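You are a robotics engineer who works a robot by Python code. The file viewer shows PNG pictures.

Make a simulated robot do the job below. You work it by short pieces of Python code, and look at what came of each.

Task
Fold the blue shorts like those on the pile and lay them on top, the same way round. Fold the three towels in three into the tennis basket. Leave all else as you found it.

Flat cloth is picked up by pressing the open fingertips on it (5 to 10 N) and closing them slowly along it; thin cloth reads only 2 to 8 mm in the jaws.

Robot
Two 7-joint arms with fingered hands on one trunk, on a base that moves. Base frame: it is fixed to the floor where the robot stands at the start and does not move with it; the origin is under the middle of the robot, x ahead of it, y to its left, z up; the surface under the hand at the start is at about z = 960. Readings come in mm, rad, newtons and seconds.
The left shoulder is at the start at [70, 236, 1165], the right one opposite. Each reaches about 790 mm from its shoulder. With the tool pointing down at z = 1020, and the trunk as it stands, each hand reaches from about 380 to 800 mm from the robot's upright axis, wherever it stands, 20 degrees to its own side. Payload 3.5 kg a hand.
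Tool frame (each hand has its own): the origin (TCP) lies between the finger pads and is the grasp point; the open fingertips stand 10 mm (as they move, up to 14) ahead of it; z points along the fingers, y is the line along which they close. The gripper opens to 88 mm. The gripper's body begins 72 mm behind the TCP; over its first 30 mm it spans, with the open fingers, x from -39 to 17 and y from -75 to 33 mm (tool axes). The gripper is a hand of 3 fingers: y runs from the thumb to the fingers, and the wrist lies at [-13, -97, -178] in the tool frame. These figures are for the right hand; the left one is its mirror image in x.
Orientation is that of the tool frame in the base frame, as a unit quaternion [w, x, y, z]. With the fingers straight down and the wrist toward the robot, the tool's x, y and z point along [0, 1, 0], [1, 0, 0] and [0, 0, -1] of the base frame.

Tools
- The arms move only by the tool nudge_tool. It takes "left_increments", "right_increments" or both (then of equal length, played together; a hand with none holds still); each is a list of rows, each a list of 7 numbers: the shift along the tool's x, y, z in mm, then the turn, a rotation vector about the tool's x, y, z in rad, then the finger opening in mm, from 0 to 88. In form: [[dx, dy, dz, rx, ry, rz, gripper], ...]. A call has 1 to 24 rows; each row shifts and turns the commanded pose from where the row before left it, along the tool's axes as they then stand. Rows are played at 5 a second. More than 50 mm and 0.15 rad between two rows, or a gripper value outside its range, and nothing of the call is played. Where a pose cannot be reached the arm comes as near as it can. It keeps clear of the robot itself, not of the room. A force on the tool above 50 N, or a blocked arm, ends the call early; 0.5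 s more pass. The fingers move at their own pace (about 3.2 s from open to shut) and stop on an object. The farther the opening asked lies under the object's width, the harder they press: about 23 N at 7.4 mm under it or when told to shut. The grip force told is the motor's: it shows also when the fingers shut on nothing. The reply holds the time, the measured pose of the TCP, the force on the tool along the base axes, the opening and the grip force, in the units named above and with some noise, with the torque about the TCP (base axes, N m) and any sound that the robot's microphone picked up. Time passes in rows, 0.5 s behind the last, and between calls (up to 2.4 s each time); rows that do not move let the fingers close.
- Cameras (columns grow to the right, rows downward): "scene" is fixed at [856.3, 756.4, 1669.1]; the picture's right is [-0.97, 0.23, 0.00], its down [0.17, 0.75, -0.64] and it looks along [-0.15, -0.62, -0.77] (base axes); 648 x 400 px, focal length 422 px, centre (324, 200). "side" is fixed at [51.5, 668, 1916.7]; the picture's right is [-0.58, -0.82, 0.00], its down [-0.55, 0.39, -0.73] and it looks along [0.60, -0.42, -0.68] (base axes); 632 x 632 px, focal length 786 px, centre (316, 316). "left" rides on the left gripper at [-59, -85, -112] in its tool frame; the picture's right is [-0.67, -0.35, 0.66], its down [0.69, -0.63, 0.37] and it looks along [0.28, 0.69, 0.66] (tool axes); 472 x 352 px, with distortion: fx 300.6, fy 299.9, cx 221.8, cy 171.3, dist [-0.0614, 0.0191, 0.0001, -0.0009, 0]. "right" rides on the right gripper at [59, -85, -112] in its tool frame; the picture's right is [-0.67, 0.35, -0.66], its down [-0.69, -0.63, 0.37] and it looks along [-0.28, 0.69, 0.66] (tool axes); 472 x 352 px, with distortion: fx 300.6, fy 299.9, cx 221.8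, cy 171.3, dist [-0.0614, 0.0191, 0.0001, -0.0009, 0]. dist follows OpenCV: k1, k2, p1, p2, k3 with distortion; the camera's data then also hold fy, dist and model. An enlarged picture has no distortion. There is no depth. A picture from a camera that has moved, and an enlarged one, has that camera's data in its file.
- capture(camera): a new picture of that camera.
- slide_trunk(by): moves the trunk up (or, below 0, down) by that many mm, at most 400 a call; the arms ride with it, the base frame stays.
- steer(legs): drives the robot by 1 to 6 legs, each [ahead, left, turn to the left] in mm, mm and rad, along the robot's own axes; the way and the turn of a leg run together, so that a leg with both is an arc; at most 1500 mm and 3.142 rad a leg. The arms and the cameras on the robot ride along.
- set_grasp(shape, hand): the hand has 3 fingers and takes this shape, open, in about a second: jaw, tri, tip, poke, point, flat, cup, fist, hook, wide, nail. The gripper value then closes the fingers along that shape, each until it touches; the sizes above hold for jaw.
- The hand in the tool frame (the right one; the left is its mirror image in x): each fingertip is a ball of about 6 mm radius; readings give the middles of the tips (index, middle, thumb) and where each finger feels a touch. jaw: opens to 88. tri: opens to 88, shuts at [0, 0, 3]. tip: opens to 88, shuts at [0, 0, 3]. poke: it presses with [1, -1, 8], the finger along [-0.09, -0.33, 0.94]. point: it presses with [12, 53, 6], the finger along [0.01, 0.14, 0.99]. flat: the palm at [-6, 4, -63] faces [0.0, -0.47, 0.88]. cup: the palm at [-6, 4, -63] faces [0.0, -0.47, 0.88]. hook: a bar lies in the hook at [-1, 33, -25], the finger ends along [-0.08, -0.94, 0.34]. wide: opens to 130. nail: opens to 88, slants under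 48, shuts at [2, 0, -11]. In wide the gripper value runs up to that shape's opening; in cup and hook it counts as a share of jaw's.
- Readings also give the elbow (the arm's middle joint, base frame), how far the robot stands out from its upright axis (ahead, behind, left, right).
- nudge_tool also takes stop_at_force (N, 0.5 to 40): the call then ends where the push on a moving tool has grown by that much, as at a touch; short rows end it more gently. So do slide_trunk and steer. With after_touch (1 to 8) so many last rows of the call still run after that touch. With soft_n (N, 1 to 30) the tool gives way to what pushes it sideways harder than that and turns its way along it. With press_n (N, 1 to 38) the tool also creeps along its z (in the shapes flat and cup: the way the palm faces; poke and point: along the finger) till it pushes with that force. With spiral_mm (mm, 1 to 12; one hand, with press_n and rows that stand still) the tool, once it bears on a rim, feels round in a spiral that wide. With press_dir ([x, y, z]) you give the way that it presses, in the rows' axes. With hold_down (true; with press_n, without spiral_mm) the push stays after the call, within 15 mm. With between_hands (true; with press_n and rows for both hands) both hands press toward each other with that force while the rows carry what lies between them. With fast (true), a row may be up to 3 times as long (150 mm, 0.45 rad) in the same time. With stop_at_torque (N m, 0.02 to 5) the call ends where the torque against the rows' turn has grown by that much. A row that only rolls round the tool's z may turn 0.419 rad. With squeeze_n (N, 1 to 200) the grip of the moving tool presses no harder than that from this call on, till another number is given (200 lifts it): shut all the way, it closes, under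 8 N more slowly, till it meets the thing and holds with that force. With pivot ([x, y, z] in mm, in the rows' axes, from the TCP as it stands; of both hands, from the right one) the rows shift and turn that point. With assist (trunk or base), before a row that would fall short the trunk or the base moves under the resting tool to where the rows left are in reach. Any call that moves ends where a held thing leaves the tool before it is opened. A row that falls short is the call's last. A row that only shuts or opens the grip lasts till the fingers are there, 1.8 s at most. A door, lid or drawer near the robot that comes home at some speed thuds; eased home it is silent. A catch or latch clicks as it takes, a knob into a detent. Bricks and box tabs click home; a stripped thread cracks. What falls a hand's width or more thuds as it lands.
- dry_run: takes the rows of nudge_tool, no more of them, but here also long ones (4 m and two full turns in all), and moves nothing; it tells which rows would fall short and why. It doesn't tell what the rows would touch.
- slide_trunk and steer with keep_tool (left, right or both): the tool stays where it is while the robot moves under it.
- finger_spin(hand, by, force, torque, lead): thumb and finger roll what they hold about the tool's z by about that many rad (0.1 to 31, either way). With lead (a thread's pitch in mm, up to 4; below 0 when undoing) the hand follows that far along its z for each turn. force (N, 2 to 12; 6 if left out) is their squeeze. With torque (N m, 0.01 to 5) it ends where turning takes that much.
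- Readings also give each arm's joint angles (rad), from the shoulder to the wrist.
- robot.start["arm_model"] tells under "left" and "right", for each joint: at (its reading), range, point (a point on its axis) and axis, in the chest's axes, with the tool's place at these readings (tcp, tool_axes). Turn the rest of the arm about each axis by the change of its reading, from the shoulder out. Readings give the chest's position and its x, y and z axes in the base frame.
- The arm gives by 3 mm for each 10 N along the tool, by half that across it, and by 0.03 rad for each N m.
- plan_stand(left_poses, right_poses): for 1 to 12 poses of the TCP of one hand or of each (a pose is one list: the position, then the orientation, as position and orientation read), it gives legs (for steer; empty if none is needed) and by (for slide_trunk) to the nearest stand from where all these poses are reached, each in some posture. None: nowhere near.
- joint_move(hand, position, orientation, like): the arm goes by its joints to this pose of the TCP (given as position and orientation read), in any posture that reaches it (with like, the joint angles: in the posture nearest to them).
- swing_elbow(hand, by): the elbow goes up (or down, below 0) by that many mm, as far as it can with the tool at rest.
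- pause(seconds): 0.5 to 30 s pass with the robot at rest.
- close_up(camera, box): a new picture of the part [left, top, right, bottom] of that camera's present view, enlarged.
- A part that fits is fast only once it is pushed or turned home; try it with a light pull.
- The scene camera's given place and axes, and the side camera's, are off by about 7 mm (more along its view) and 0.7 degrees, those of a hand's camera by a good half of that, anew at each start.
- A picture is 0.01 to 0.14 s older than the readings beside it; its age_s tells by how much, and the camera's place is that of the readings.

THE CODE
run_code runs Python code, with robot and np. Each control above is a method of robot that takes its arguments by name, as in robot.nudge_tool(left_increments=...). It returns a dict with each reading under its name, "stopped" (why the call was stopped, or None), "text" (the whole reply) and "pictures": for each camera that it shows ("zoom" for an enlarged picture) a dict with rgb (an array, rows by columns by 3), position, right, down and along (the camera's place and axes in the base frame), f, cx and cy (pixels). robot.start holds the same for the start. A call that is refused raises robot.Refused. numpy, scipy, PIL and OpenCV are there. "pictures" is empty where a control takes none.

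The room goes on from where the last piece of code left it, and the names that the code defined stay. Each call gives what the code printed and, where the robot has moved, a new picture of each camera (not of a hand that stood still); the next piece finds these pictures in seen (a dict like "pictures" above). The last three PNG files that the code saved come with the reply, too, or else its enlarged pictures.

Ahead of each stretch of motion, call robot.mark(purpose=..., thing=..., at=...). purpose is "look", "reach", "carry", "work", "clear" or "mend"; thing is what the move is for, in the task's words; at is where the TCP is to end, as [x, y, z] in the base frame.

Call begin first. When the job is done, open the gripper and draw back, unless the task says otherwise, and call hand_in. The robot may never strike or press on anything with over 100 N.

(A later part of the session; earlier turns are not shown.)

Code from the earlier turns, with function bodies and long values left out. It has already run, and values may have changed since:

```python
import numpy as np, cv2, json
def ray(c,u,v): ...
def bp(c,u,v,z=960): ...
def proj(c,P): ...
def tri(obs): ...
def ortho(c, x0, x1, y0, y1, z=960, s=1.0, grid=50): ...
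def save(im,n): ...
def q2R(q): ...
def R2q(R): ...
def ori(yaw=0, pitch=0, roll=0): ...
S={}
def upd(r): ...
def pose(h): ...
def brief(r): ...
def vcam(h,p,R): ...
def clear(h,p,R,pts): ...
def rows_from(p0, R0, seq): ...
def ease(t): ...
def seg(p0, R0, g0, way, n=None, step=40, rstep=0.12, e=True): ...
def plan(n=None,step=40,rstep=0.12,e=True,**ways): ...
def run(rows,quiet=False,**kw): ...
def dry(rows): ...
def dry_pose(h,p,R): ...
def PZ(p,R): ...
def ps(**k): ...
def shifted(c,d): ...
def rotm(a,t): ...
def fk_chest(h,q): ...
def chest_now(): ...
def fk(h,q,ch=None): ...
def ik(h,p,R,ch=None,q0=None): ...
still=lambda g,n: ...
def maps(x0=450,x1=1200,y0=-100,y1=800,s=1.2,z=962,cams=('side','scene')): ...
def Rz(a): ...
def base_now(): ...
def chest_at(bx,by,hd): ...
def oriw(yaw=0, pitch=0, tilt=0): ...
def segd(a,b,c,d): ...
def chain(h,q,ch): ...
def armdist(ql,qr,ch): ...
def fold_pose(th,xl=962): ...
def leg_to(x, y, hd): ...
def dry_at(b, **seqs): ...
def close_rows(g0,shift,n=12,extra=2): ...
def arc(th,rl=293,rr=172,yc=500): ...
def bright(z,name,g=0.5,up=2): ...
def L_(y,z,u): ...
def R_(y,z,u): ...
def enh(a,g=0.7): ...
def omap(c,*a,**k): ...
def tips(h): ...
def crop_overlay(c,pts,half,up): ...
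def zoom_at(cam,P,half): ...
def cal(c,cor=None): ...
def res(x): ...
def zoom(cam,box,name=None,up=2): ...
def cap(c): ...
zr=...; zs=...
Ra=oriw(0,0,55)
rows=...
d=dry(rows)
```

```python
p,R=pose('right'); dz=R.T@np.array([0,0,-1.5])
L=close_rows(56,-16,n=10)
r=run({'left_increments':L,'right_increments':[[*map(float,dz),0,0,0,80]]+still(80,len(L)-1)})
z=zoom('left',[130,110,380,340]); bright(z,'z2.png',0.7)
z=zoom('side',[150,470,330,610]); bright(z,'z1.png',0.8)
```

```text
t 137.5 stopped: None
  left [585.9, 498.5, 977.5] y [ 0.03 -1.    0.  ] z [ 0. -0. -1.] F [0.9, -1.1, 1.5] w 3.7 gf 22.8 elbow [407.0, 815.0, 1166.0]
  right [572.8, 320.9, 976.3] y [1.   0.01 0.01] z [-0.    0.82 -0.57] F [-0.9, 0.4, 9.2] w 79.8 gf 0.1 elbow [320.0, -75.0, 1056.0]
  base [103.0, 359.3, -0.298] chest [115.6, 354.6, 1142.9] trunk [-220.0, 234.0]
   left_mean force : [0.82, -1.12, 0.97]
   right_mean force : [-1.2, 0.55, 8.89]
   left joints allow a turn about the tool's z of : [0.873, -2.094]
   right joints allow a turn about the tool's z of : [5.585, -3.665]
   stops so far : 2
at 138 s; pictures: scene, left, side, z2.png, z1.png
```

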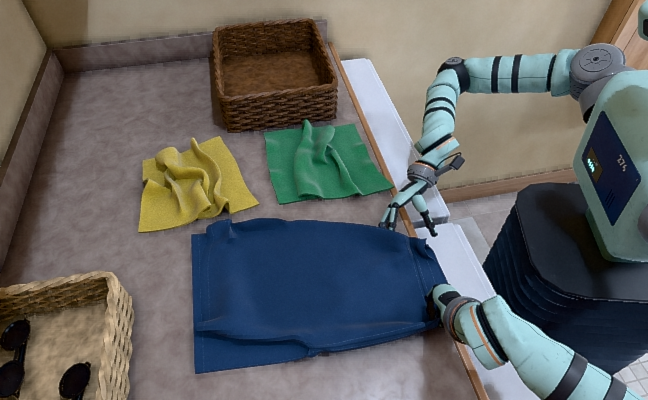

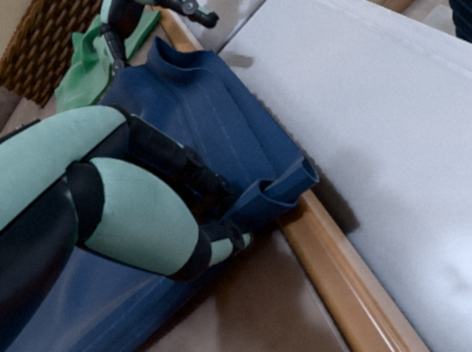

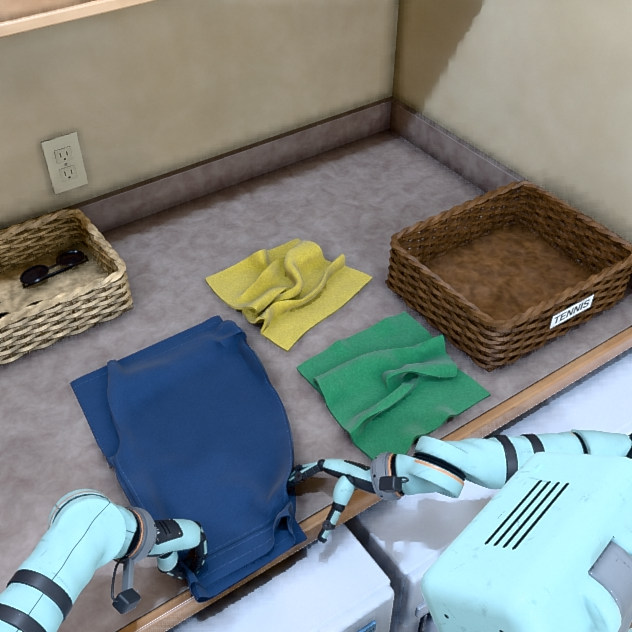

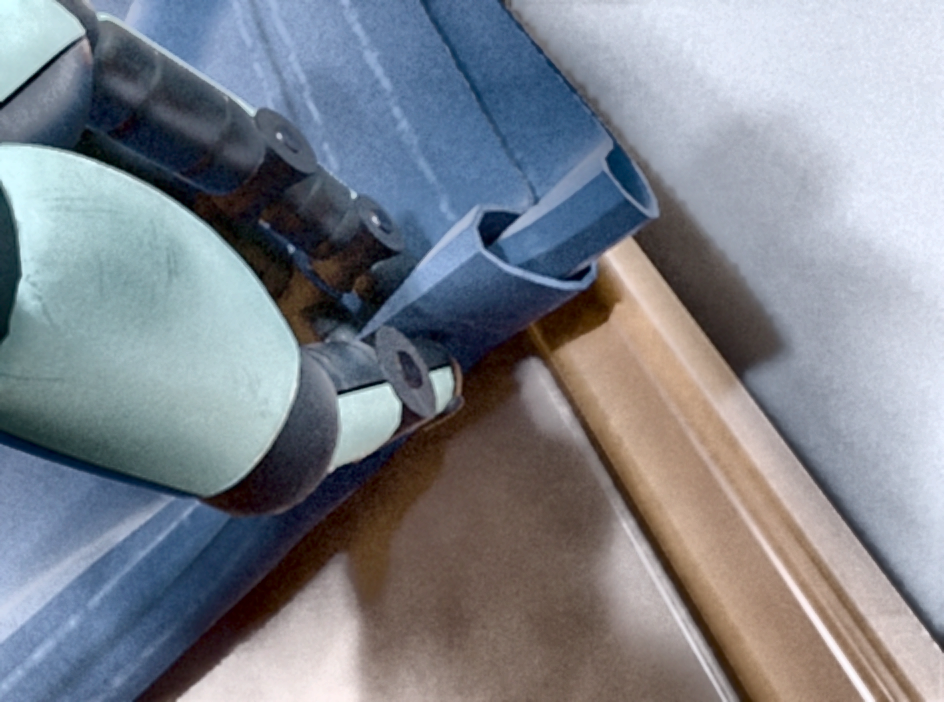

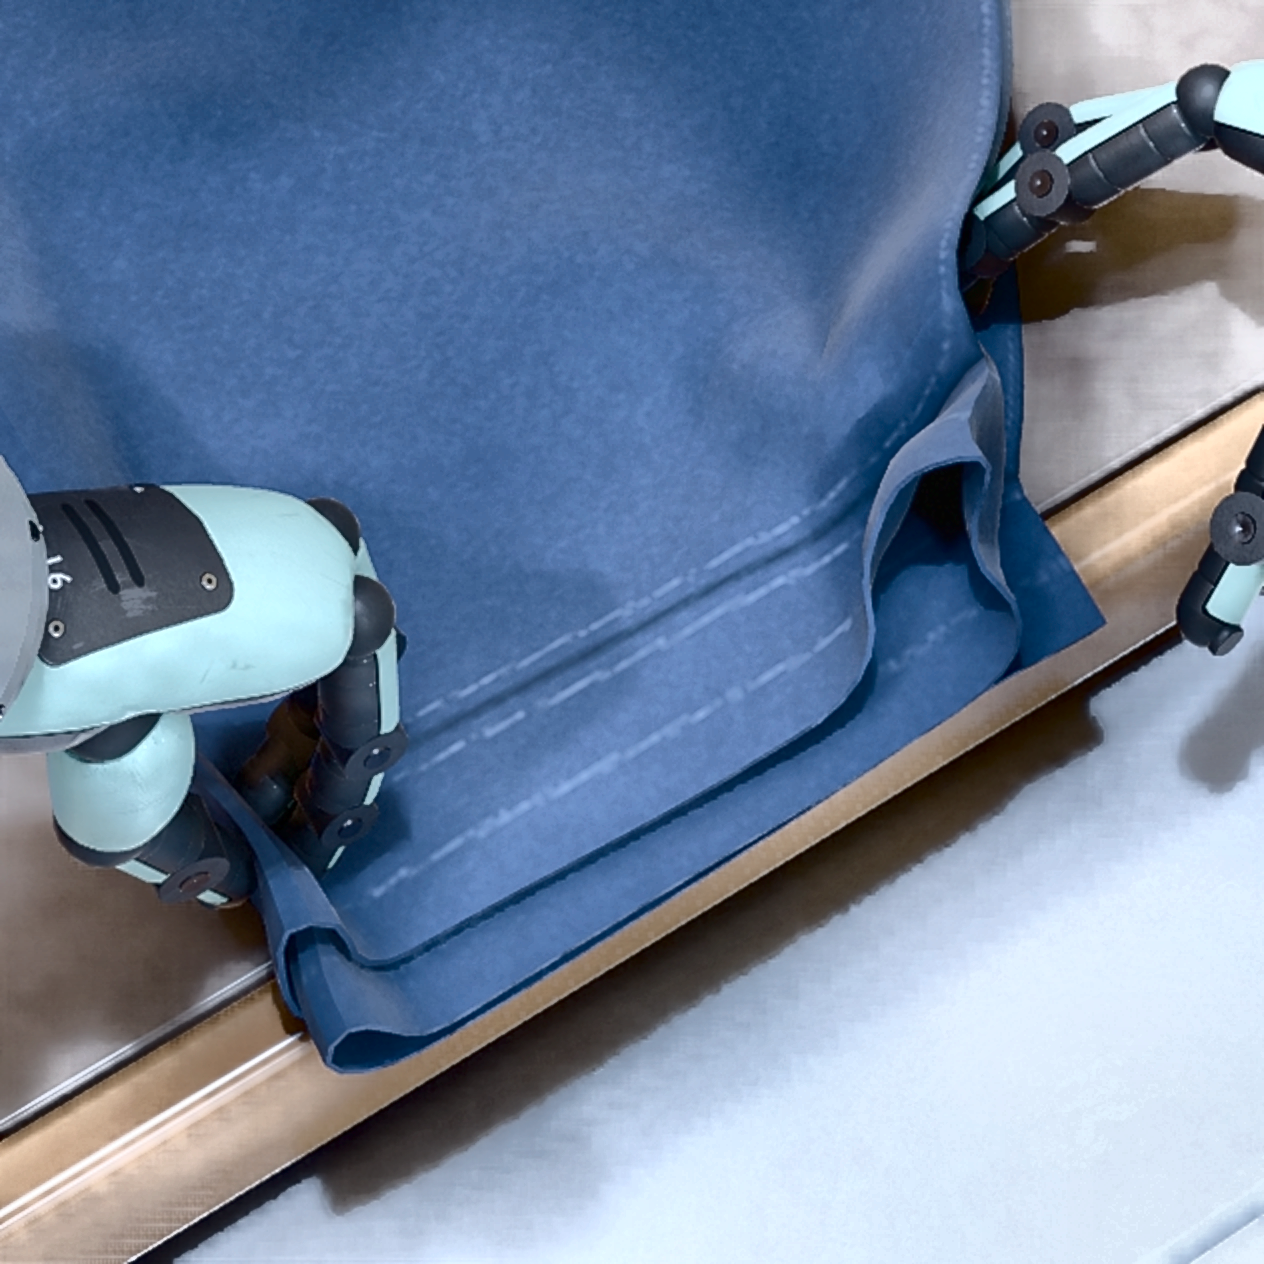

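```python
pr,Rr=pose('right')
rows=plan(left=[([586,510,984],ori(-88,12),0),([585,519,982],ori(-88,26),0),([561,519,982],ori(-88,26),0)],
          right=[(pr+[0,0,0.3],Rr,80),(pr+[0,0,0.6],Rr,80),(pr+[-24,0,0.8],Rr,80)],n=10)
# keep the anchor still until the pull is done
sl=seg(*pose('left'),0,[([586,510,984],ori(-88,12),0),([585,519,982],ori(-88,26),0)],n=5)
sl+=seg(sl[-1][0],sl[-1][1],0,[([561,519,982],ori(-88,26),0)],n=4)
sr=[(pr,Rr,80)]*5+seg(pr,Rr,80,[(pr+[-24,0,0.8],Rr,80)],n=4)
rows={'left_increments':rows_from(*pose('left'),sl),'right_increments':rows_from(pr,Rr,sr)}
d=dry(rows)
if 'every row' in d['text']:
    r=run(rows)
    zs=zoom('scene',[160,190,480,390]); zd=zoom('side',[60,300,380,620])
    save(np.hstack([omap(zs,490,1040,150,560,z=966,s=1.7),omap(zd,490,1040,150,560,z=966,s=1.7)]),'o1.png')
    z=zoom('side',[160,480,340,620]); bright(z,'z1.png',0.8)
```

```text
every row is in reach
left fingertips at the last pose, as now bent (base frame): [[558.0, 512.0, 981.0], [573.0, 513.0, 981.0], [562.0, 525.0, 977.0]]
right fingertips at the last pose, as now bent (base frame): [[595.0, 327.0, 976.0], [595.0, 319.0, 965.0], [502.0, 322.0, 972.0]]
t 140.0 stopped: None
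  left [561.7, 519.2, 980.7] y [ 0.03 -0.9   0.44] z [ 0.02 -0.44 -0.9 ] F [1.6, -4.0, -1.4] w 2.5 gf 23.2 elbow [334.0, 853.0, 1119.0]
  right [549.0, 323.2, 976.7] y [1.   0.01 0.01] z [-0.01  0.82 -0.57] F [1.8, 3.0, 6.9] w 79.1 gf 0.1 elbow [311.0, -82.0, 1050.0]
  base [103.0, 359.4, -0.298] chest [115.6, 355.4, 1144.1] trunk [-220.0, 234.0]
   left joints allow a turn about the tool's z of : [0.698, -0.698]
   right joints allow a turn about the tool's z of : [5.934, -3.665]
   stops so far : 2
at 140 s; pictures: scene, right, left, side, o1.png, z1.png
```

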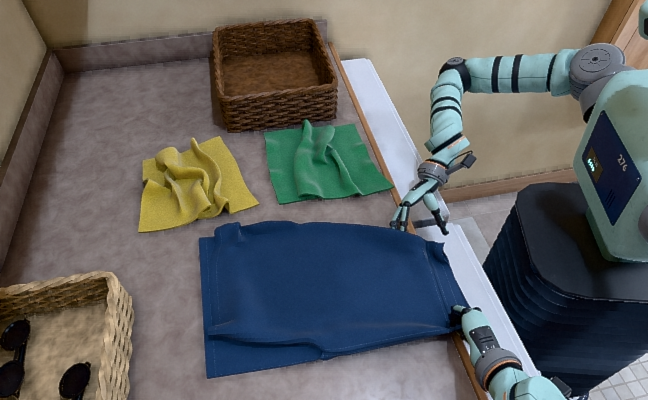

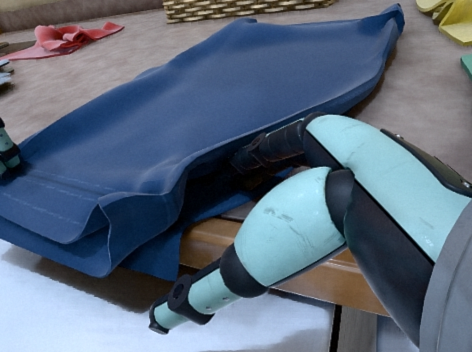

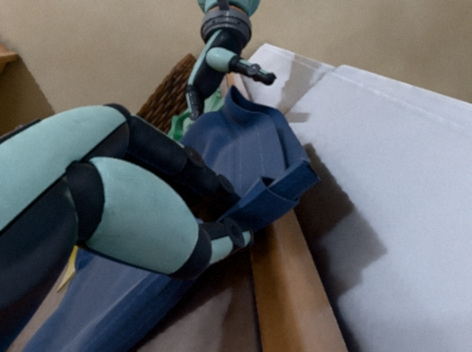

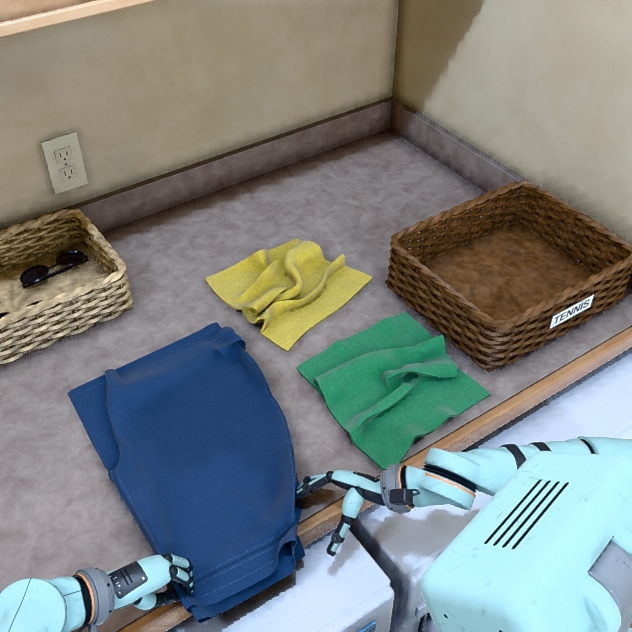

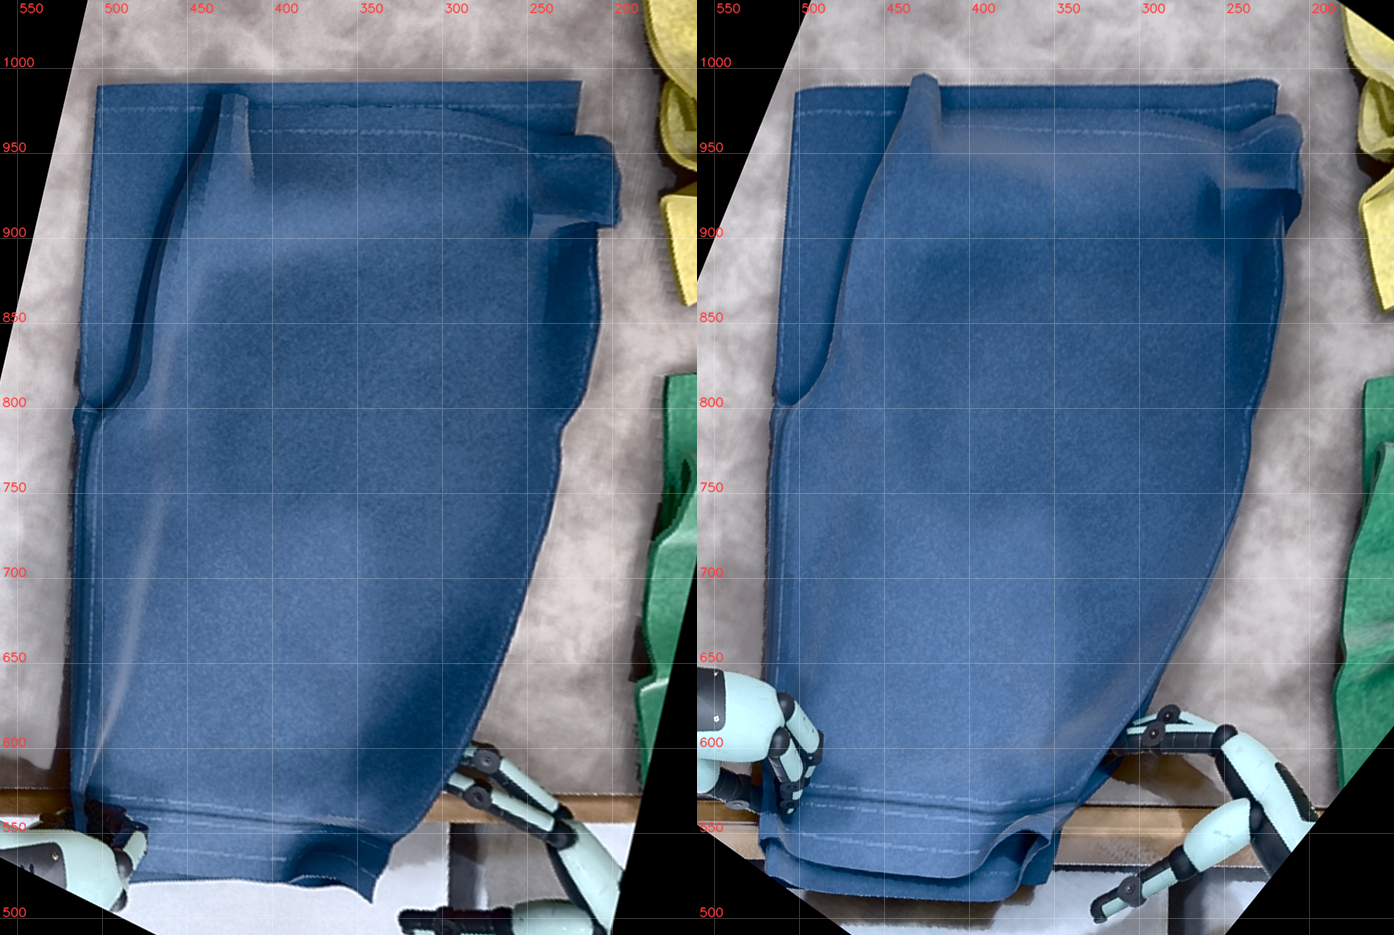

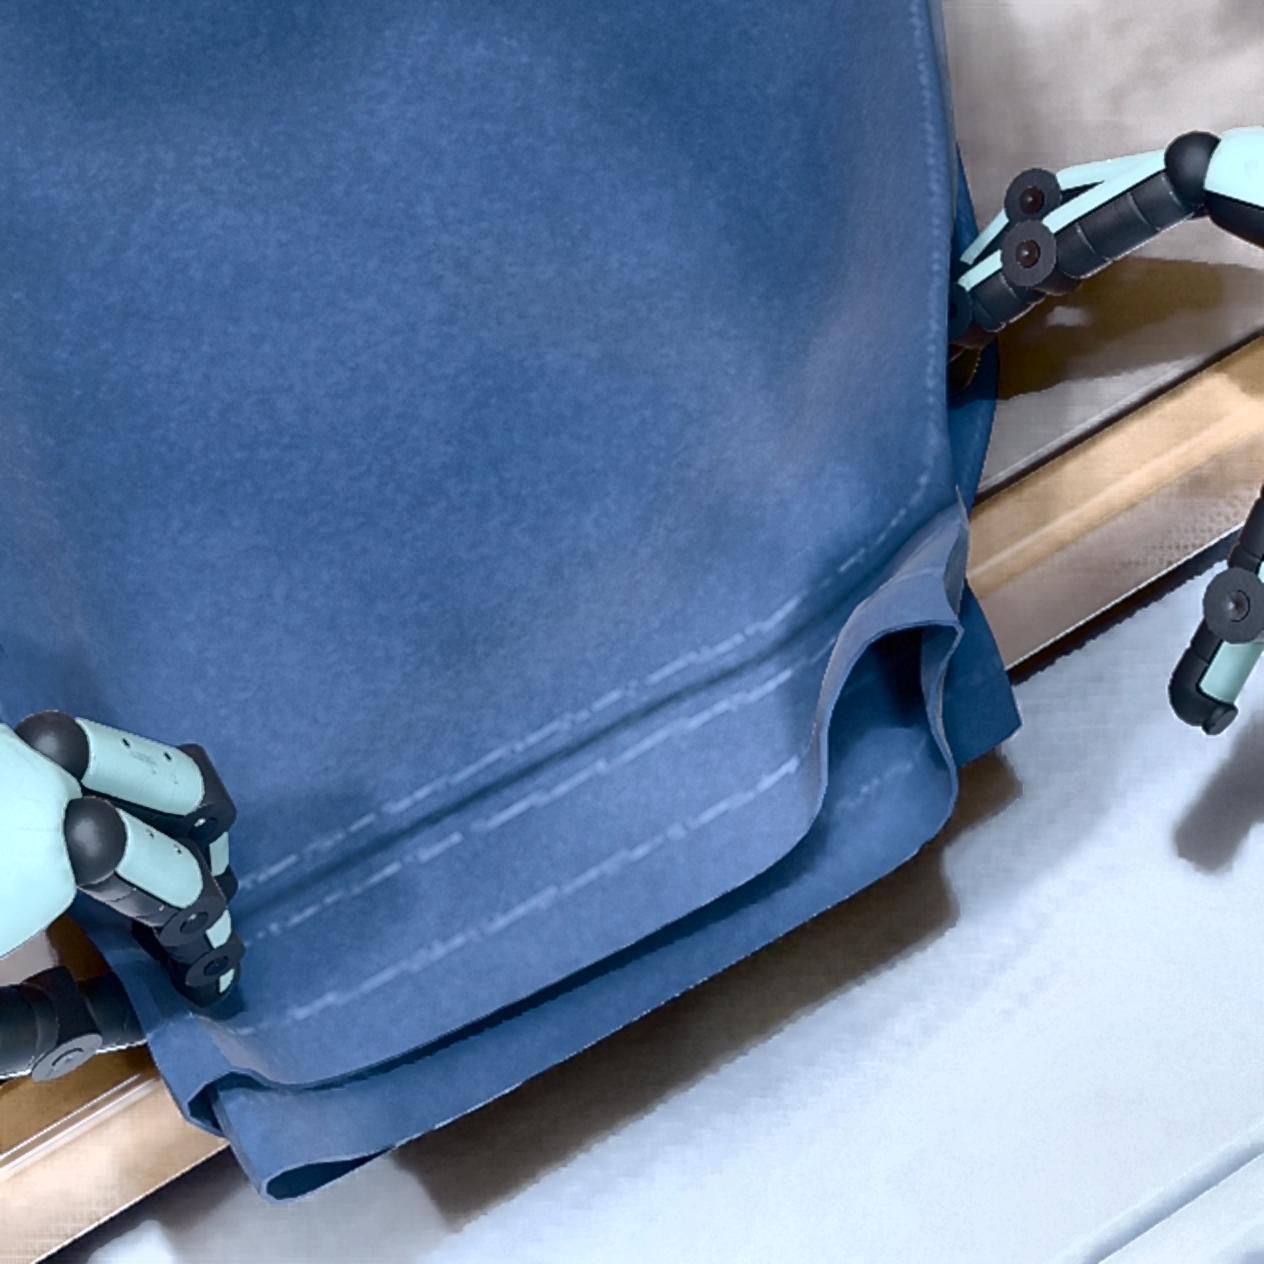

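```python
bn,t=base_now()
for b in ((bn[0],bn[1],t),(20,440,0),(-20,440,0)):
  for pt in (45,60):
    print(np.round(b),pt,'R',dry_at(b,right=[([549,280,985],Ra),([500,340,990],oriw(0,pt-10,20)),([505,400,962],ori(0,pt)),([541,400,961],ori(0,pt)),([541,368,961],ori(0,pt))]))
for b in ((20,440,0),(-20,440,0)):
    print(b,'both',dry_at(b,left=[([520,540,1020],ori(-40,30)),([505,503,962],ori(0,55)),([541,503,961],ori(0,55)),([480,503,1090],ori(0,35)),([400,503,1165],ori(0,15)),([560,503,1200],ori(0,0))],
       right=[([520,300,1020],ori(0,30)),([505,368,962],ori(0,55)),([541,368,961],ori(0,55)),([480,368,1090],ori(0,35)),([400,368,1165],ori(0,15)),([560,368,1200],ori(0,0))]))
for pt in (0,-10,-20):
    print(pt,dry_at((135,440,0),left=[([700,503,1130],ori(0,0)),([785,503,990],ori(0,pt))],right=[([700,368,1130],ori(0,0)),([785,368,990],ori(0,pt))]))
```

```text
[103. 359. -17.] 45 R right hand would fall short: row 2, 3, 4, 5 (row 2: joint 5 at its end (1 is at the shoulder); short by 59.0 mm and 0.646 rad; another posture of the arm reaches the last
[103. 359. -17.] 60 R right hand would fall short: row 2, 3, 4, 5 (row 2: joint 5 at its end (1 is at the shoulder); short by 63.0 mm and 0.855 rad; another posture of the arm reaches the last
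[ 20 440   0] 45 R right hand would fall short: row 2, 3, 4, 5 (row 2: joint 5 at its end (1 is at the shoulder); short by 44.0 mm and 0.489 rad; another posture of the arm reaches the last
[ 20 440   0] 60 R right hand would fall short: row 2, 3, 4, 5 (row 2: joint 5 at its end (1 is at the shoulder); short by 52.0 mm and 0.698 rad; another posture of the arm reaches the last
[-20 440   0] 45 R right hand would fall short: row 2, 3, 4, 5 (row 2: joint 5 at its end (1 is at the shoulder); short by 41.0 mm and 0.436 rad; another posture of the arm reaches the last
[-20 440   0] 60 R right hand would fall short: row 2, 3, 4, 5 (row 2: joint 5 at its end (1 is at the shoulder); short by 49.0 mm and 0.663 rad; another posture of the arm reaches the last
(20, 440, 0) both left hand would fall short: row 5, 6 (row 5: the arm would meet the robot's body; short by 84.0 mm and 0.262 rad; another posture of the arm reaches the last pose; with a | right hand would fall short: row 1, 2, 3, 4 (row 1: joint 5 at its end (1 is at the shoulder); short by 145.0 mm and 0.698 rad; another posture of the arm reaches the las
(-20, 440, 0) both left hand would fall short: row 5, 6 (row 5: the arm would meet the robot's body; short by 61.0 mm and 0.192 rad; another posture of the arm reaches the last pose; with a | right hand would fall short: row 1, 2, 3, 4 (row 1: joint 5 at its end (1 is at the shoulder); short by 130.0 mm and 0.611 rad; another posture of the arm reaches the las
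0 every row is in reach
-10 every row is in reach
-20 every row is in reach
at 140 s; pictures: scene, side
```

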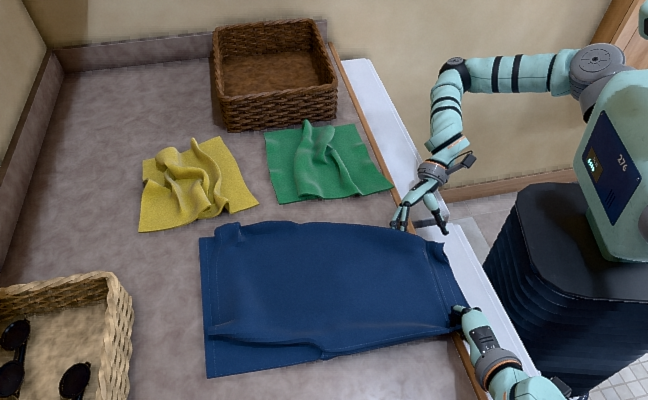

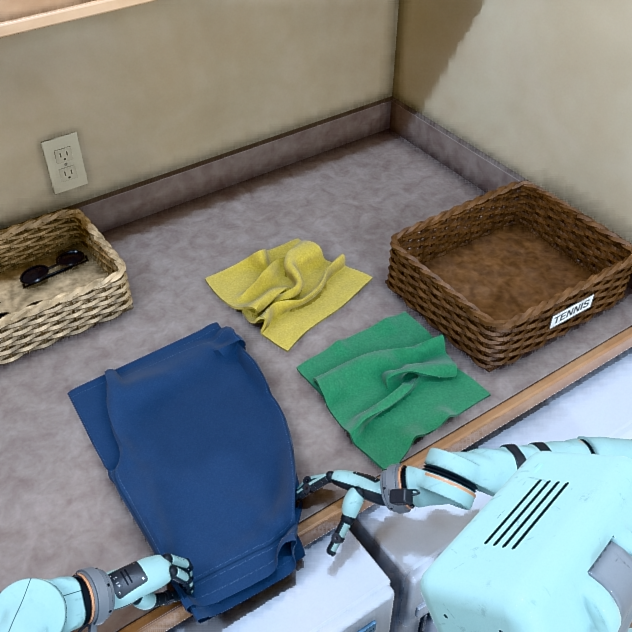

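```python
robot.mark(purpose='clear',thing='blue shorts',at=[560,560,1070])
pl,Rl=pose('left');pr,Rr=pose('right')
sl=[(pl,Rl,14),(pl,Rl,22),(pl+[0,1,1],Rl,30),(pl+[0,4,4],Rl,36)]+seg(pl+[0,4,4],Rl,36,[(pl+[0,14,30],ori(-85,22),40),([610,570,1090],ori(-45,20),40)],n=9)
sr=seg(pr,Rr,80,[(pr+[0,-6,6],Rr,80),(pr+[0,-45,12],Rr,72),([590,250,1060],oriw(0,0,30),55),([620,240,1130],oriw(0,0,5),44)],n=13)
rows={'left_increments':rows_from(pl,Rl,sl),'right_increments':rows_from(pr,Rr,sr)}
d=dry(rows)
if 'every row' in d['text']:
    r=run(rows)
    robot.mark(purpose='reach',thing='blue shorts, waistband',at=[541,503,961])
    r=brief(robot.steer(legs=[leg_to(-80,440,0)]))
    print(S['left_joint angles'],S['right_joint angles'])
    zs=zoom('scene',[160,190,480,390]); zd=zoom('side',[60,300,380,620])
    save(np.hstack([omap(zs,490,1040,150,560,z=966,s=1.7),omap(zd,490,1040,150,560,z=966,s=1.7)]),'o1.png')
    z=zoom('side',[160,490,330,632]); bright(z,'z1.png',0.8)
```

```text
every row is in reach
left fingertips at the last pose, as now bent (base frame): [[613.0, 560.0, 1089.0], [621.0, 569.0, 1090.0], [606.0, 573.0, 1088.0]]
right fingertips at the last pose, as now bent (base frame): [[667.0, 242.0, 1123.0], [667.0, 228.0, 1122.0], [574.0, 237.0, 1125.0]]
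t 143.6 stopped: None
  left [609.7, 569.3, 1090.3] y [ 0.66 -0.67  0.34] z [ 0.24 -0.24 -0.94] F [0.8, -0.2, -0.3] w 38.6 gf 0.1 elbow [292.0, 865.0, 1173.0]
  right [620.4, 238.1, 1127.3] y [ 1.   -0.01 -0.01] z [-0.01  0.09 -1.  ] F [1.3, -0.7, 0.0] w 43.9 gf 0.1 elbow [343.0, -15.0, 1294.0]
  base [103.0, 359.4, -0.298] chest [115.7, 355.8, 1145.9] trunk [-221.0, 233.0]
   left joints allow a turn about the tool's z of : [0.873, -1.745]
   right joints allow a turn about the tool's z of : [1.396, -0.524]
   stops so far : 2
t 145.8 stopped: None
  left [344.6, 789.6, 1090.5] y [ 0.83 -0.45  0.34] z [ 0.3  -0.16 -0.94] F [0.2, 0.8, -0.7] w 38.6 gf 0.0 elbow [-45.0, 980.0, 1173.0]
  right [451.6, 475.4, 1127.2] y [ 0.96  0.28 -0.01] z [-0.03  0.08 -1.  ] F [0.9, -0.8, 2.1] w 43.9 gf 0.1 elbow [260.0, 152.0, 1294.0]
  base [-77.2, 437.4, -0.007] chest [-66.3, 441.6, 1145.9] trunk [-223.0, 232.0]
   stops so far : 2
[-0.508, 1.587, 0.878, 2.166, 1.991, -0.869, 0.236] [2.07, 0.73, -1.419, 1.59, -2.058, 1.395, -2.4]
at 146 s; pictures: scene, right, left, side, o1.png, z1.png
```

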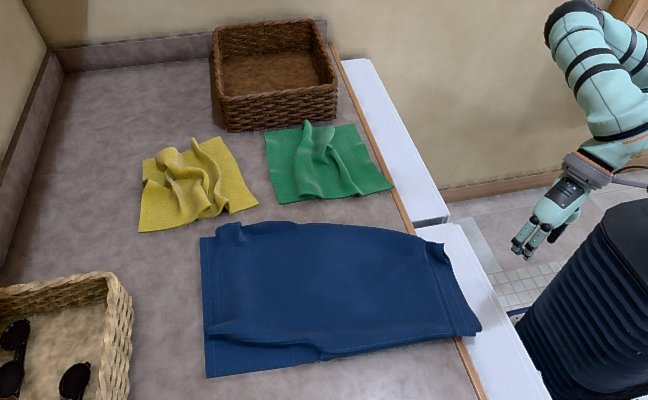

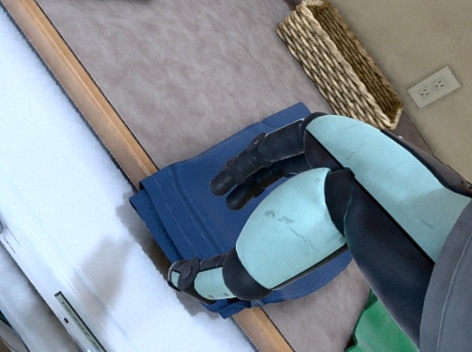

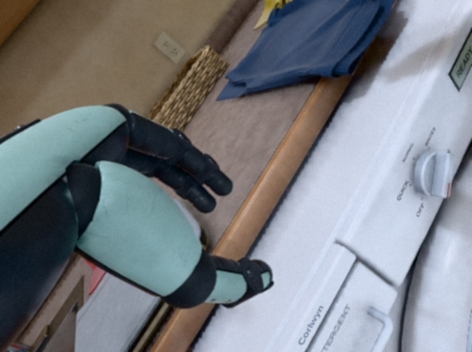

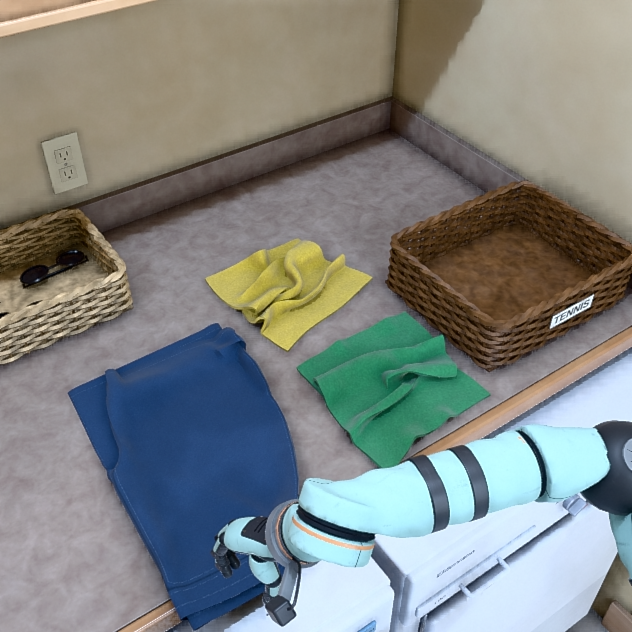

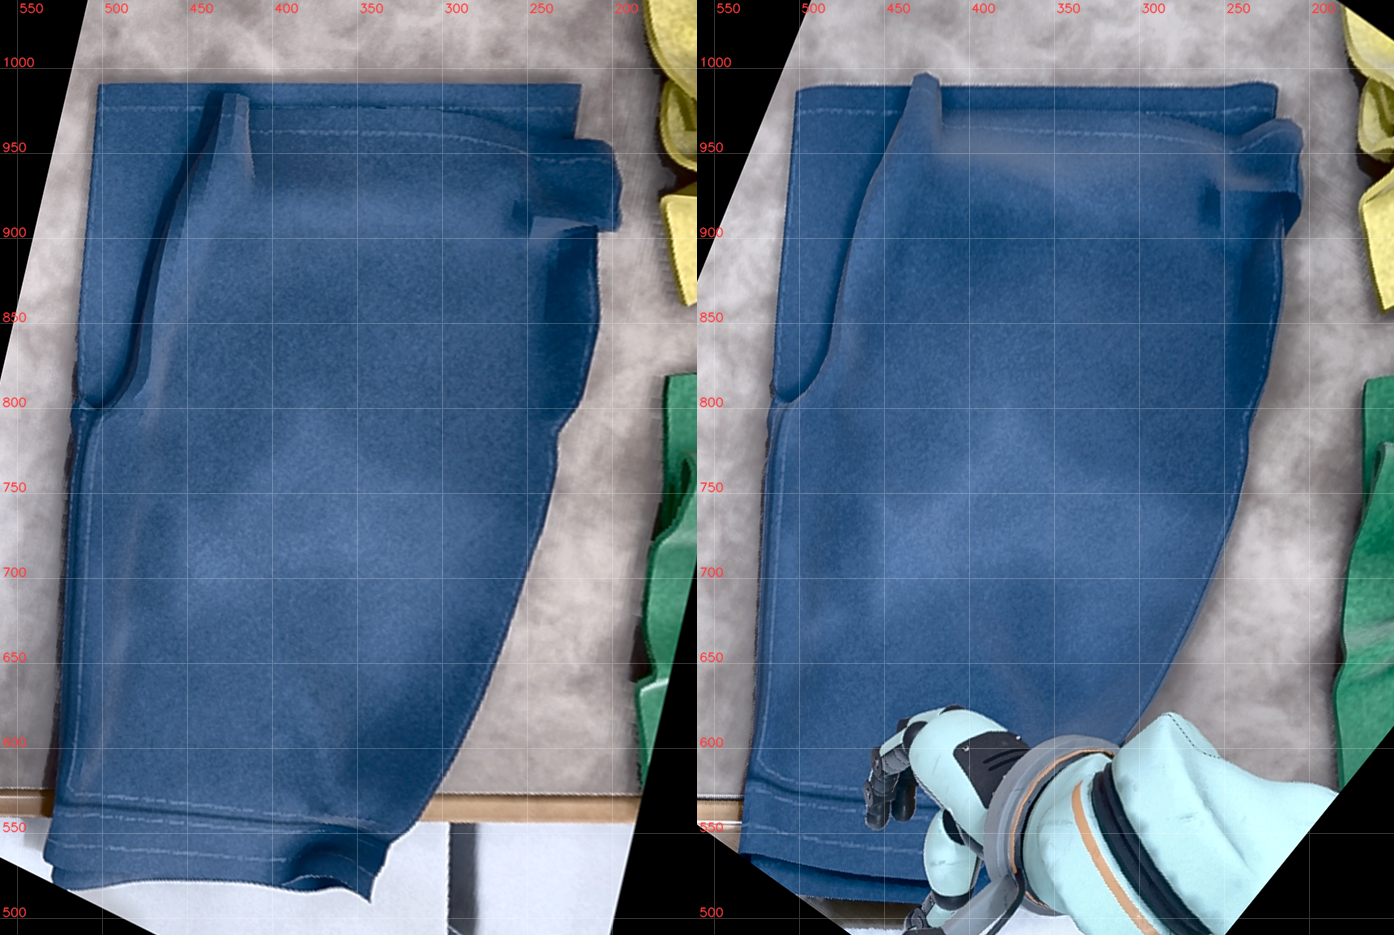

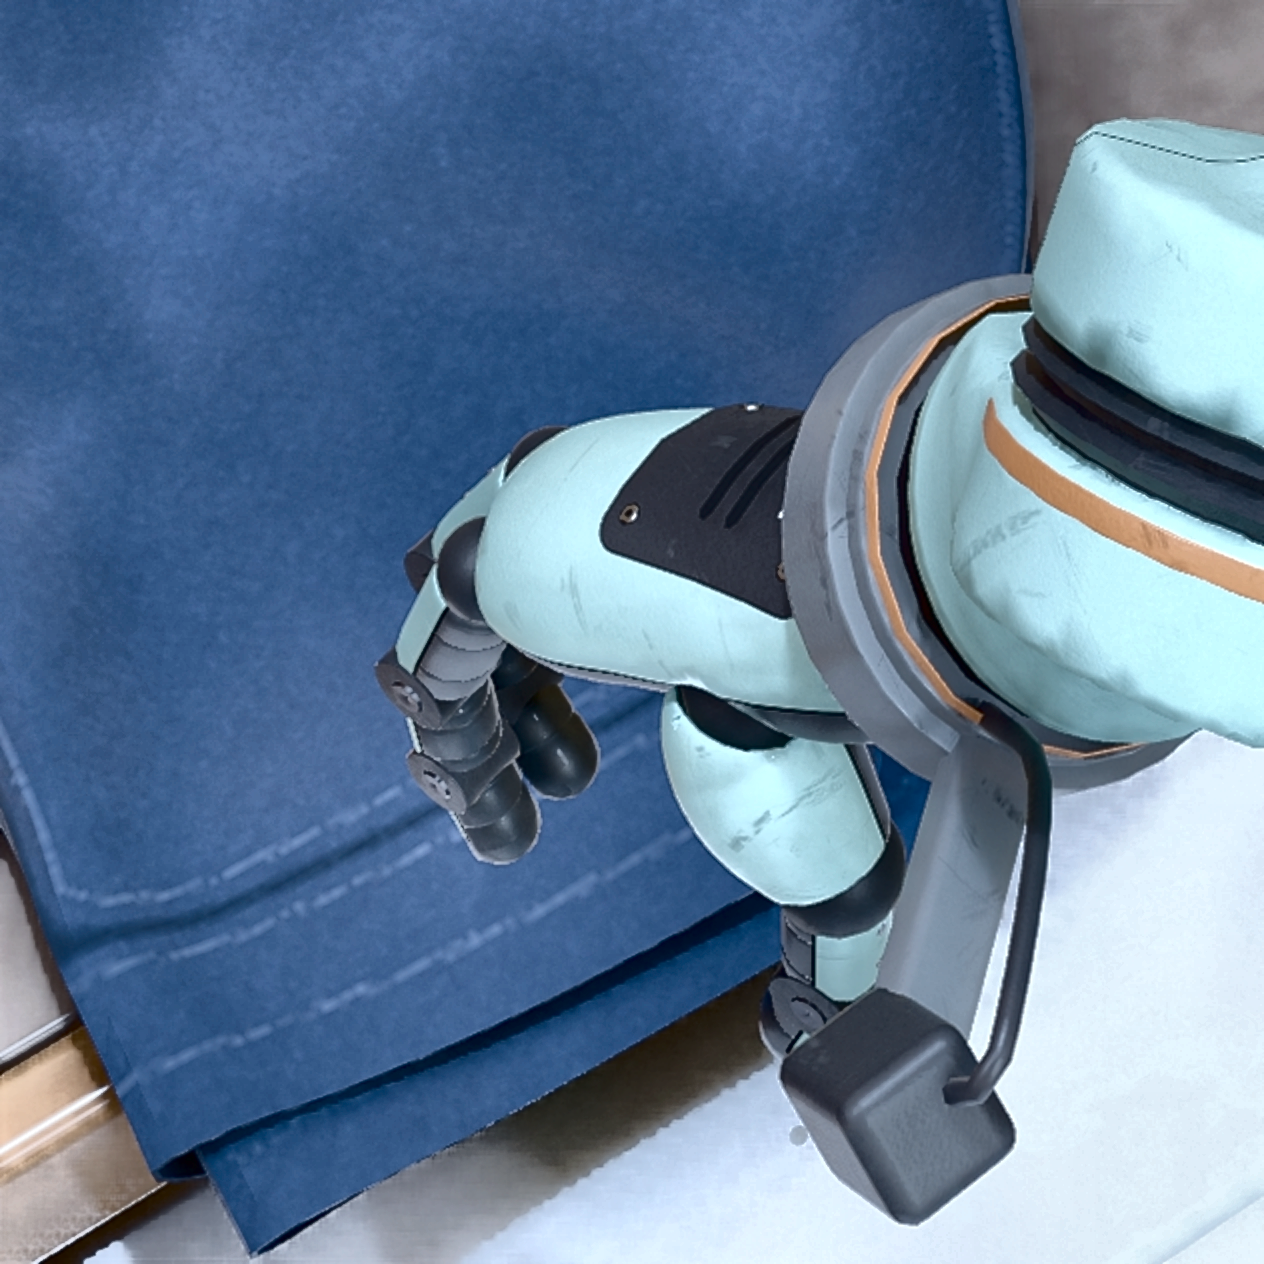

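```python
q0=np.array(S['right_joint angles']); qf=q0.copy(); qf[4]+=np.pi; qf[5]*=-1; qf[6]+=np.pi
Pt=np.array([440,330,1075.]);Rt=ori(5,40)
q1,e=ik('right',Pt,Rt,q0=qf); print(q1.round(2),e,fk('right',q1)[2][3].round())
for u in np.linspace(0,1,9):
    p,R,pts=fk('right',q0+(q1-q0)*u); print(p.round(),'cam',(p+R@[59,-85,-112]).round(),'fing',(p+R@[0,50,0]).round(),'elbow',pts[3].round())
for p_,pt in (([505,385,961],55),([541,372,961],55),([400,372,1165],15)):
    q,e=ik('right',np.array(p_,float),ori(0,pt),q0=q1); print(q.round(2),round(e,1),fk('right',q)[2][3].round())
```

```text
[ 1.37  1.05 -1.12  2.35  0.76 -1.81  2.09] 0.0036352692401686506 [ 225.   15. 1141.]
[ 448.  474. 1130.] cam [ 354.  498. 1247.] fing [ 497.  488. 1129.] elbow [ 258.  154. 1294.]
[ 397.  540. 1133.] cam [ 353.  504. 1274.] fing [ 445.  549. 1120.] elbow [ 263.  135. 1273.]
[ 363.  578. 1176.] cam [ 376.  479. 1292.] fing [ 399.  588. 1144.] elbow [ 265.  117. 1252.]
[ 365.  578. 1229.] cam [ 408.  437. 1270.] fing [ 378.  599. 1186.] elbow [ 265.   99. 1231.]
[ 399.  546. 1256.] cam [ 416.  401. 1211.] fing [ 389.  583. 1225.] elbow [ 261.   81. 1211.]
[ 440.  496. 1241.] cam [ 390.  384. 1149.] fing [ 423.  543. 1239.] elbow [ 256.   64. 1192.]
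[ 464.  440. 1193.] cam [ 346.  384. 1113.] fing [ 462.  483. 1218.] elbow [ 248.   47. 1174.]
[ 463.  384. 1131.] cam [ 313.  386. 1105.] fing [ 485.  410. 1168.] elbow [ 237.   31. 1157.]
[ 440.  330. 1075.] cam [ 298.  377. 1106.] fing [ 478.  333. 1107.] elbow [ 225.   15. 1141.]
[ 1.26  0.67 -1.44  1.87  0.13 -1.81  2.36] 0.0 [ 255.   98. 1056.]
[ 1.3   0.69 -1.45  1.76  0.09 -1.66  2.35] 0.0 [ 259.   97. 1068.]
[ 1.91  0.97 -1.12  2.1   1.79 -2.02  2.18] 0.0 [ 240.   76. 1272.]
at 146 s; pictures: none, as the robot has not moved
```

```python
r=brief(robot.joint_move(hand='right',position=[440,330,1075],orientation=R2q(Rt),like=[float(v) for v in q1]))
print(S['right_joint angles'])
bn,t=base_now(); here=(bn[0],bn[1],t)
Lw=[([440,640,1050],ori(-10,40)),([485,512,975],ori(0,55)),([541,512,961],ori(0,55)),([480,512,1090],ori(0,35)),([400,512,1165],ori(0,15))]
Rw=[([470,380,1000],ori(5,50)),([485,395,975],ori(0,55)),([541,372,961],ori(0,55)),([480,372,1090],ori(0,35)),([400,372,1165],ori(0,15))]
print(dry_at(here,left=Lw,right=Rw))
print(dry_at(here,left=Lw[:3]+[([600,512,1130],ori(0,0)),([575,512,990],ori(0,-20))],right=Rw[:3]+[([600,372,1130],ori(0,0)),([575,372,990],ori(0,-20))]))
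```

```text
t 149.7 stopped: None
  left [345.4, 789.3, 1090.3] y [ 0.83 -0.45  0.34] z [ 0.3  -0.16 -0.94] F [0.3, 1.7, -0.2] w 38.6 gf 0.1 elbow [-45.0, 980.0, 1172.0]
  right [439.8, 329.6, 1075.1] y [0.76 0.07 0.64] z [ 0.64  0.05 -0.77] F [0.0, 0.1, 3.4] w 43.9 gf 0.1 elbow [226.0, 13.0, 1134.0]
  base [-77.0, 437.3, -0.007] chest [-65.0, 440.6, 1145.1] trunk [-223.0, 232.0]
   stops so far : 2
[1.344, 1.042, -1.077, 2.365, 0.778, -1.833, 2.072]
left hand would fall short: row 5 (row 5: the arm would meet the robot's body; short by 29.0 mm and 0.087 rad; another posture of the arm reaches the last pose; with assi
every row is in reach
at 150 s; pictures: scene, right, side
```

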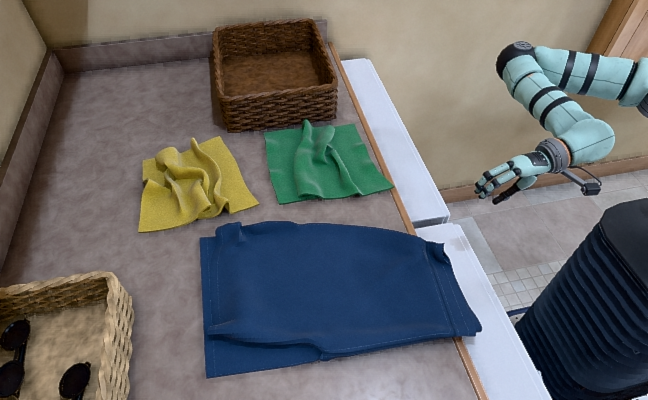

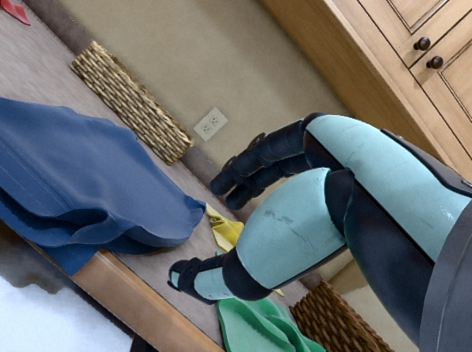

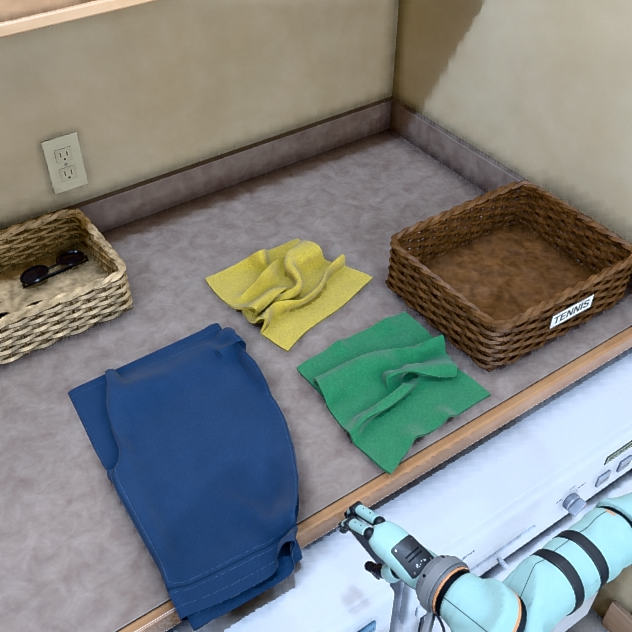

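```python
RL=ori(-10,55);RR=ori(10,55)
rows=plan(left=[([420,640,1040],ori(-15,40),48),([472,522,966],RL,50)],right=[([455,360,1015],ori(8,48),50),([472,385,966],RR,54)],step=34)
d=dry(rows)
if 'every row' in d['text']:
    r=run(rows)
    zl=zoom('left',[130,60,472,352]); bright(zl,'z1.png',0.7)
    zr=zoom('right',[0,60,330,352]); bright(zr,'z2.png',0.7)
    zd=zoom('side',[160,490,330,632]); bright(zd,'z3.png',0.8)
```

```text
left hand would fall short: row 9, 10, 11, 12 (row 9: joint 1, 2 at its end (1 is at the shoulder); short by 30.0 mm and 0.052 rad; another posture of the arm reaches the last pose; with assist the robot looks for a place from which the rows are in reach)
left fingertips at the last pose, as now bent (base frame): [[489.0, 515.0, 986.0], [491.0, 528.0, 986.0], [459.0, 526.0, 943.0]]
right fingertips at the last pose, as now bent (base frame): [[489.0, 394.0, 987.0], [492.0, 380.0, 987.0], [459.0, 384.0, 941.0]]
at 150 s; pictures: scene, side
```

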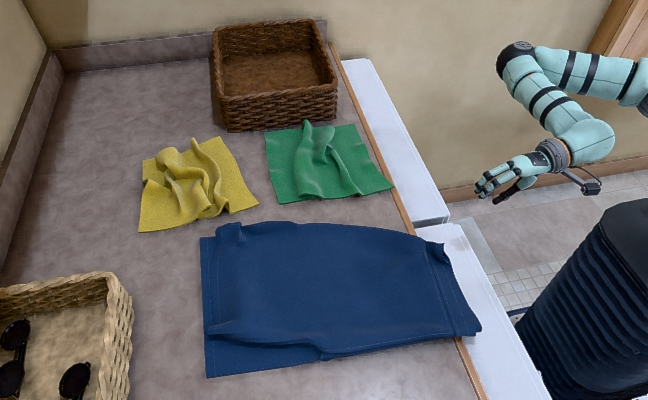

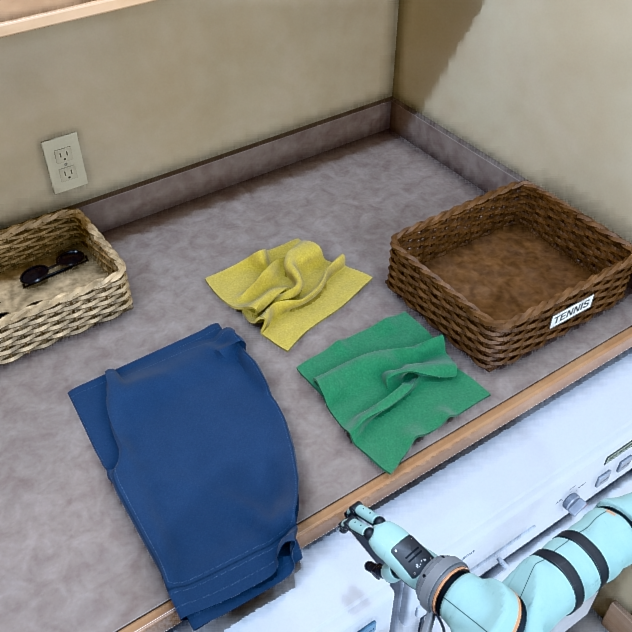

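```python
q0=np.array(S['left_joint angles'])
PtL=np.array([450,560,1060.]);RtL=ori(-8,42)
q1,e=ik('left',PtL,RtL,q0=np.array([1.3,1.0,-1.1,2.3,0.8,-1.8,2.0])); print(q0,q1.round(2),e)
for u in np.linspace(0,1,9):
    p,R,pts=fk('left',q0+(q1-q0)*u); print(p.round(),'cam',(p+R@[-59,-85,-112]).round(),'fing',(p+R@[0,50,0]).round(),'elbow',pts[3].round())
```

```text
[-0.506  1.583  0.883  2.166  1.997 -0.874  0.234] [ 1.26  1.11 -1.09  2.35  0.59 -1.63  2.  ] 0.0010080804420631953
[ 342.  788. 1094.] cam [ 210.  792. 1169.] fing [ 383.  766. 1111.] elbow [ -46.  980. 1171.]
[ 349.  792. 1059.] cam [ 223.  785. 1144.] fing [ 393.  775. 1073.] elbow [ -33.  982. 1142.]
[ 362.  784. 1029.] cam [ 241.  766. 1120.] fing [ 408.  770. 1041.] elbow [ -10.  981. 1116.]
[ 379.  764. 1006.] cam [ 261.  738. 1100.] fing [ 426.  754. 1018.] elbow [  20.  976. 1094.]
[399. 734. 994.] cam [ 282.  700. 1086.] fing [ 447.  726. 1006.] elbow [  57.  966. 1080.]
[419. 696. 994.] cam [ 298.  656. 1078.] fing [ 466.  690. 1008.] elbow [  98.  951. 1075.]
[ 436.  653. 1005.] cam [ 309.  609. 1076.] fing [ 482.  648. 1025.] elbow [ 140.  932. 1081.]
[ 448.  607. 1028.] cam [ 311.  563. 1080.] fing [ 490.  602. 1054.] elbow [ 179.  909. 1097.]
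[ 450.  560. 1060.] cam [ 305.  521. 1086.] fing [ 487.  555. 1093.] elbow [ 213.  882. 1124.]
at 150 s; pictures: none, as the robot has not moved
```

```python
PtL=np.array([455,550,1025.]);RtL=ori(-8,45)
q1,e=ik('left',PtL,RtL,q0=q1)
print(min(fk('left',q0+(q1-q0)*u)[0][2] for u in np.linspace(0,1,12)))
r=brief(robot.joint_move(hand='left',position=[float(v) for v in PtL],orientation=R2q(RtL),like=[float(v) for v in q1])); print(S['left_joint angles'])
rows=plan(left=[([472,522,966],RL,50)],right=[([455,360,1015],ori(8,48),50),([472,385,966],RR,54)],step=30)
d=dry(rows)
if 'every row' in d['text']:
    r=run(rows)
    zl=zoom('left',[130,60,472,352]); bright(zl,'z1.png',0.7)
    zr=zoom('right',[0,60,330,352]); bright(zr,'z2.png',0.7)
    zd=zoom('side',[160,490,330,632]); bright(zd,'z3.png',0.8)
```

```text
961.5318956594946
t 153.3 stopped: None
  left [455.0, 550.6, 1025.1] y [ 0.7  -0.1   0.71] z [ 0.7  -0.1  -0.71] F [0.8, 2.4, -0.6] w 38.6 gf 0.1 elbow [213.0, 873.0, 1087.0]
  right [440.0, 328.9, 1074.8] y [0.76 0.07 0.64] z [ 0.64  0.05 -0.77] F [0.1, -0.3, 2.3] w 43.9 gf 0.1 elbow [226.0, 13.0, 1134.0]
  base [-77.0, 437.3, -0.007] chest [-64.3, 439.7, 1146.0] trunk [-223.0, 232.0]
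   stops so far : 2
[1.143, 1.026, -1.114, 2.314, 0.384, -1.634, 2.012]
every row is in reach
left fingertips at the last pose, as now bent (base frame): [[488.0, 514.0, 985.0], [491.0, 527.0, 985.0], [459.0, 525.0, 942.0]]
right fingertips at the last pose, as now bent (base frame): [[489.0, 394.0, 987.0], [492.0, 381.0, 987.0], [459.0, 384.0, 942.0]]
t 155.4 stopped: None
  left [471.6, 521.9, 965.6] y [ 0.57 -0.1   0.82] z [ 0.81 -0.14 -0.58] F [1.3, 2.3, -0.2] w 49.0 gf 0.1 elbow [214.0, 847.0, 1035.0]
  right [472.9, 386.2, 966.3] y [0.57 0.09 0.82] z [ 0.81  0.14 -0.57] F [-2.0, 0.0, 3.1] w 53.4 gf 0.0 elbow [237.0, 60.0, 1050.0]
  base [-77.0, 437.3, -0.007] chest [-64.2, 439.7, 1146.3] trunk [-223.0, 232.0]
   left joints allow a turn about the tool's z of : [3.84, -1.745]
   right joints allow a turn about the tool's z of : [1.745, -3.491]
   stops so far : 2
at 155 s; pictures: scene, right, left, side, z1.png, z2.png, z3.png
```

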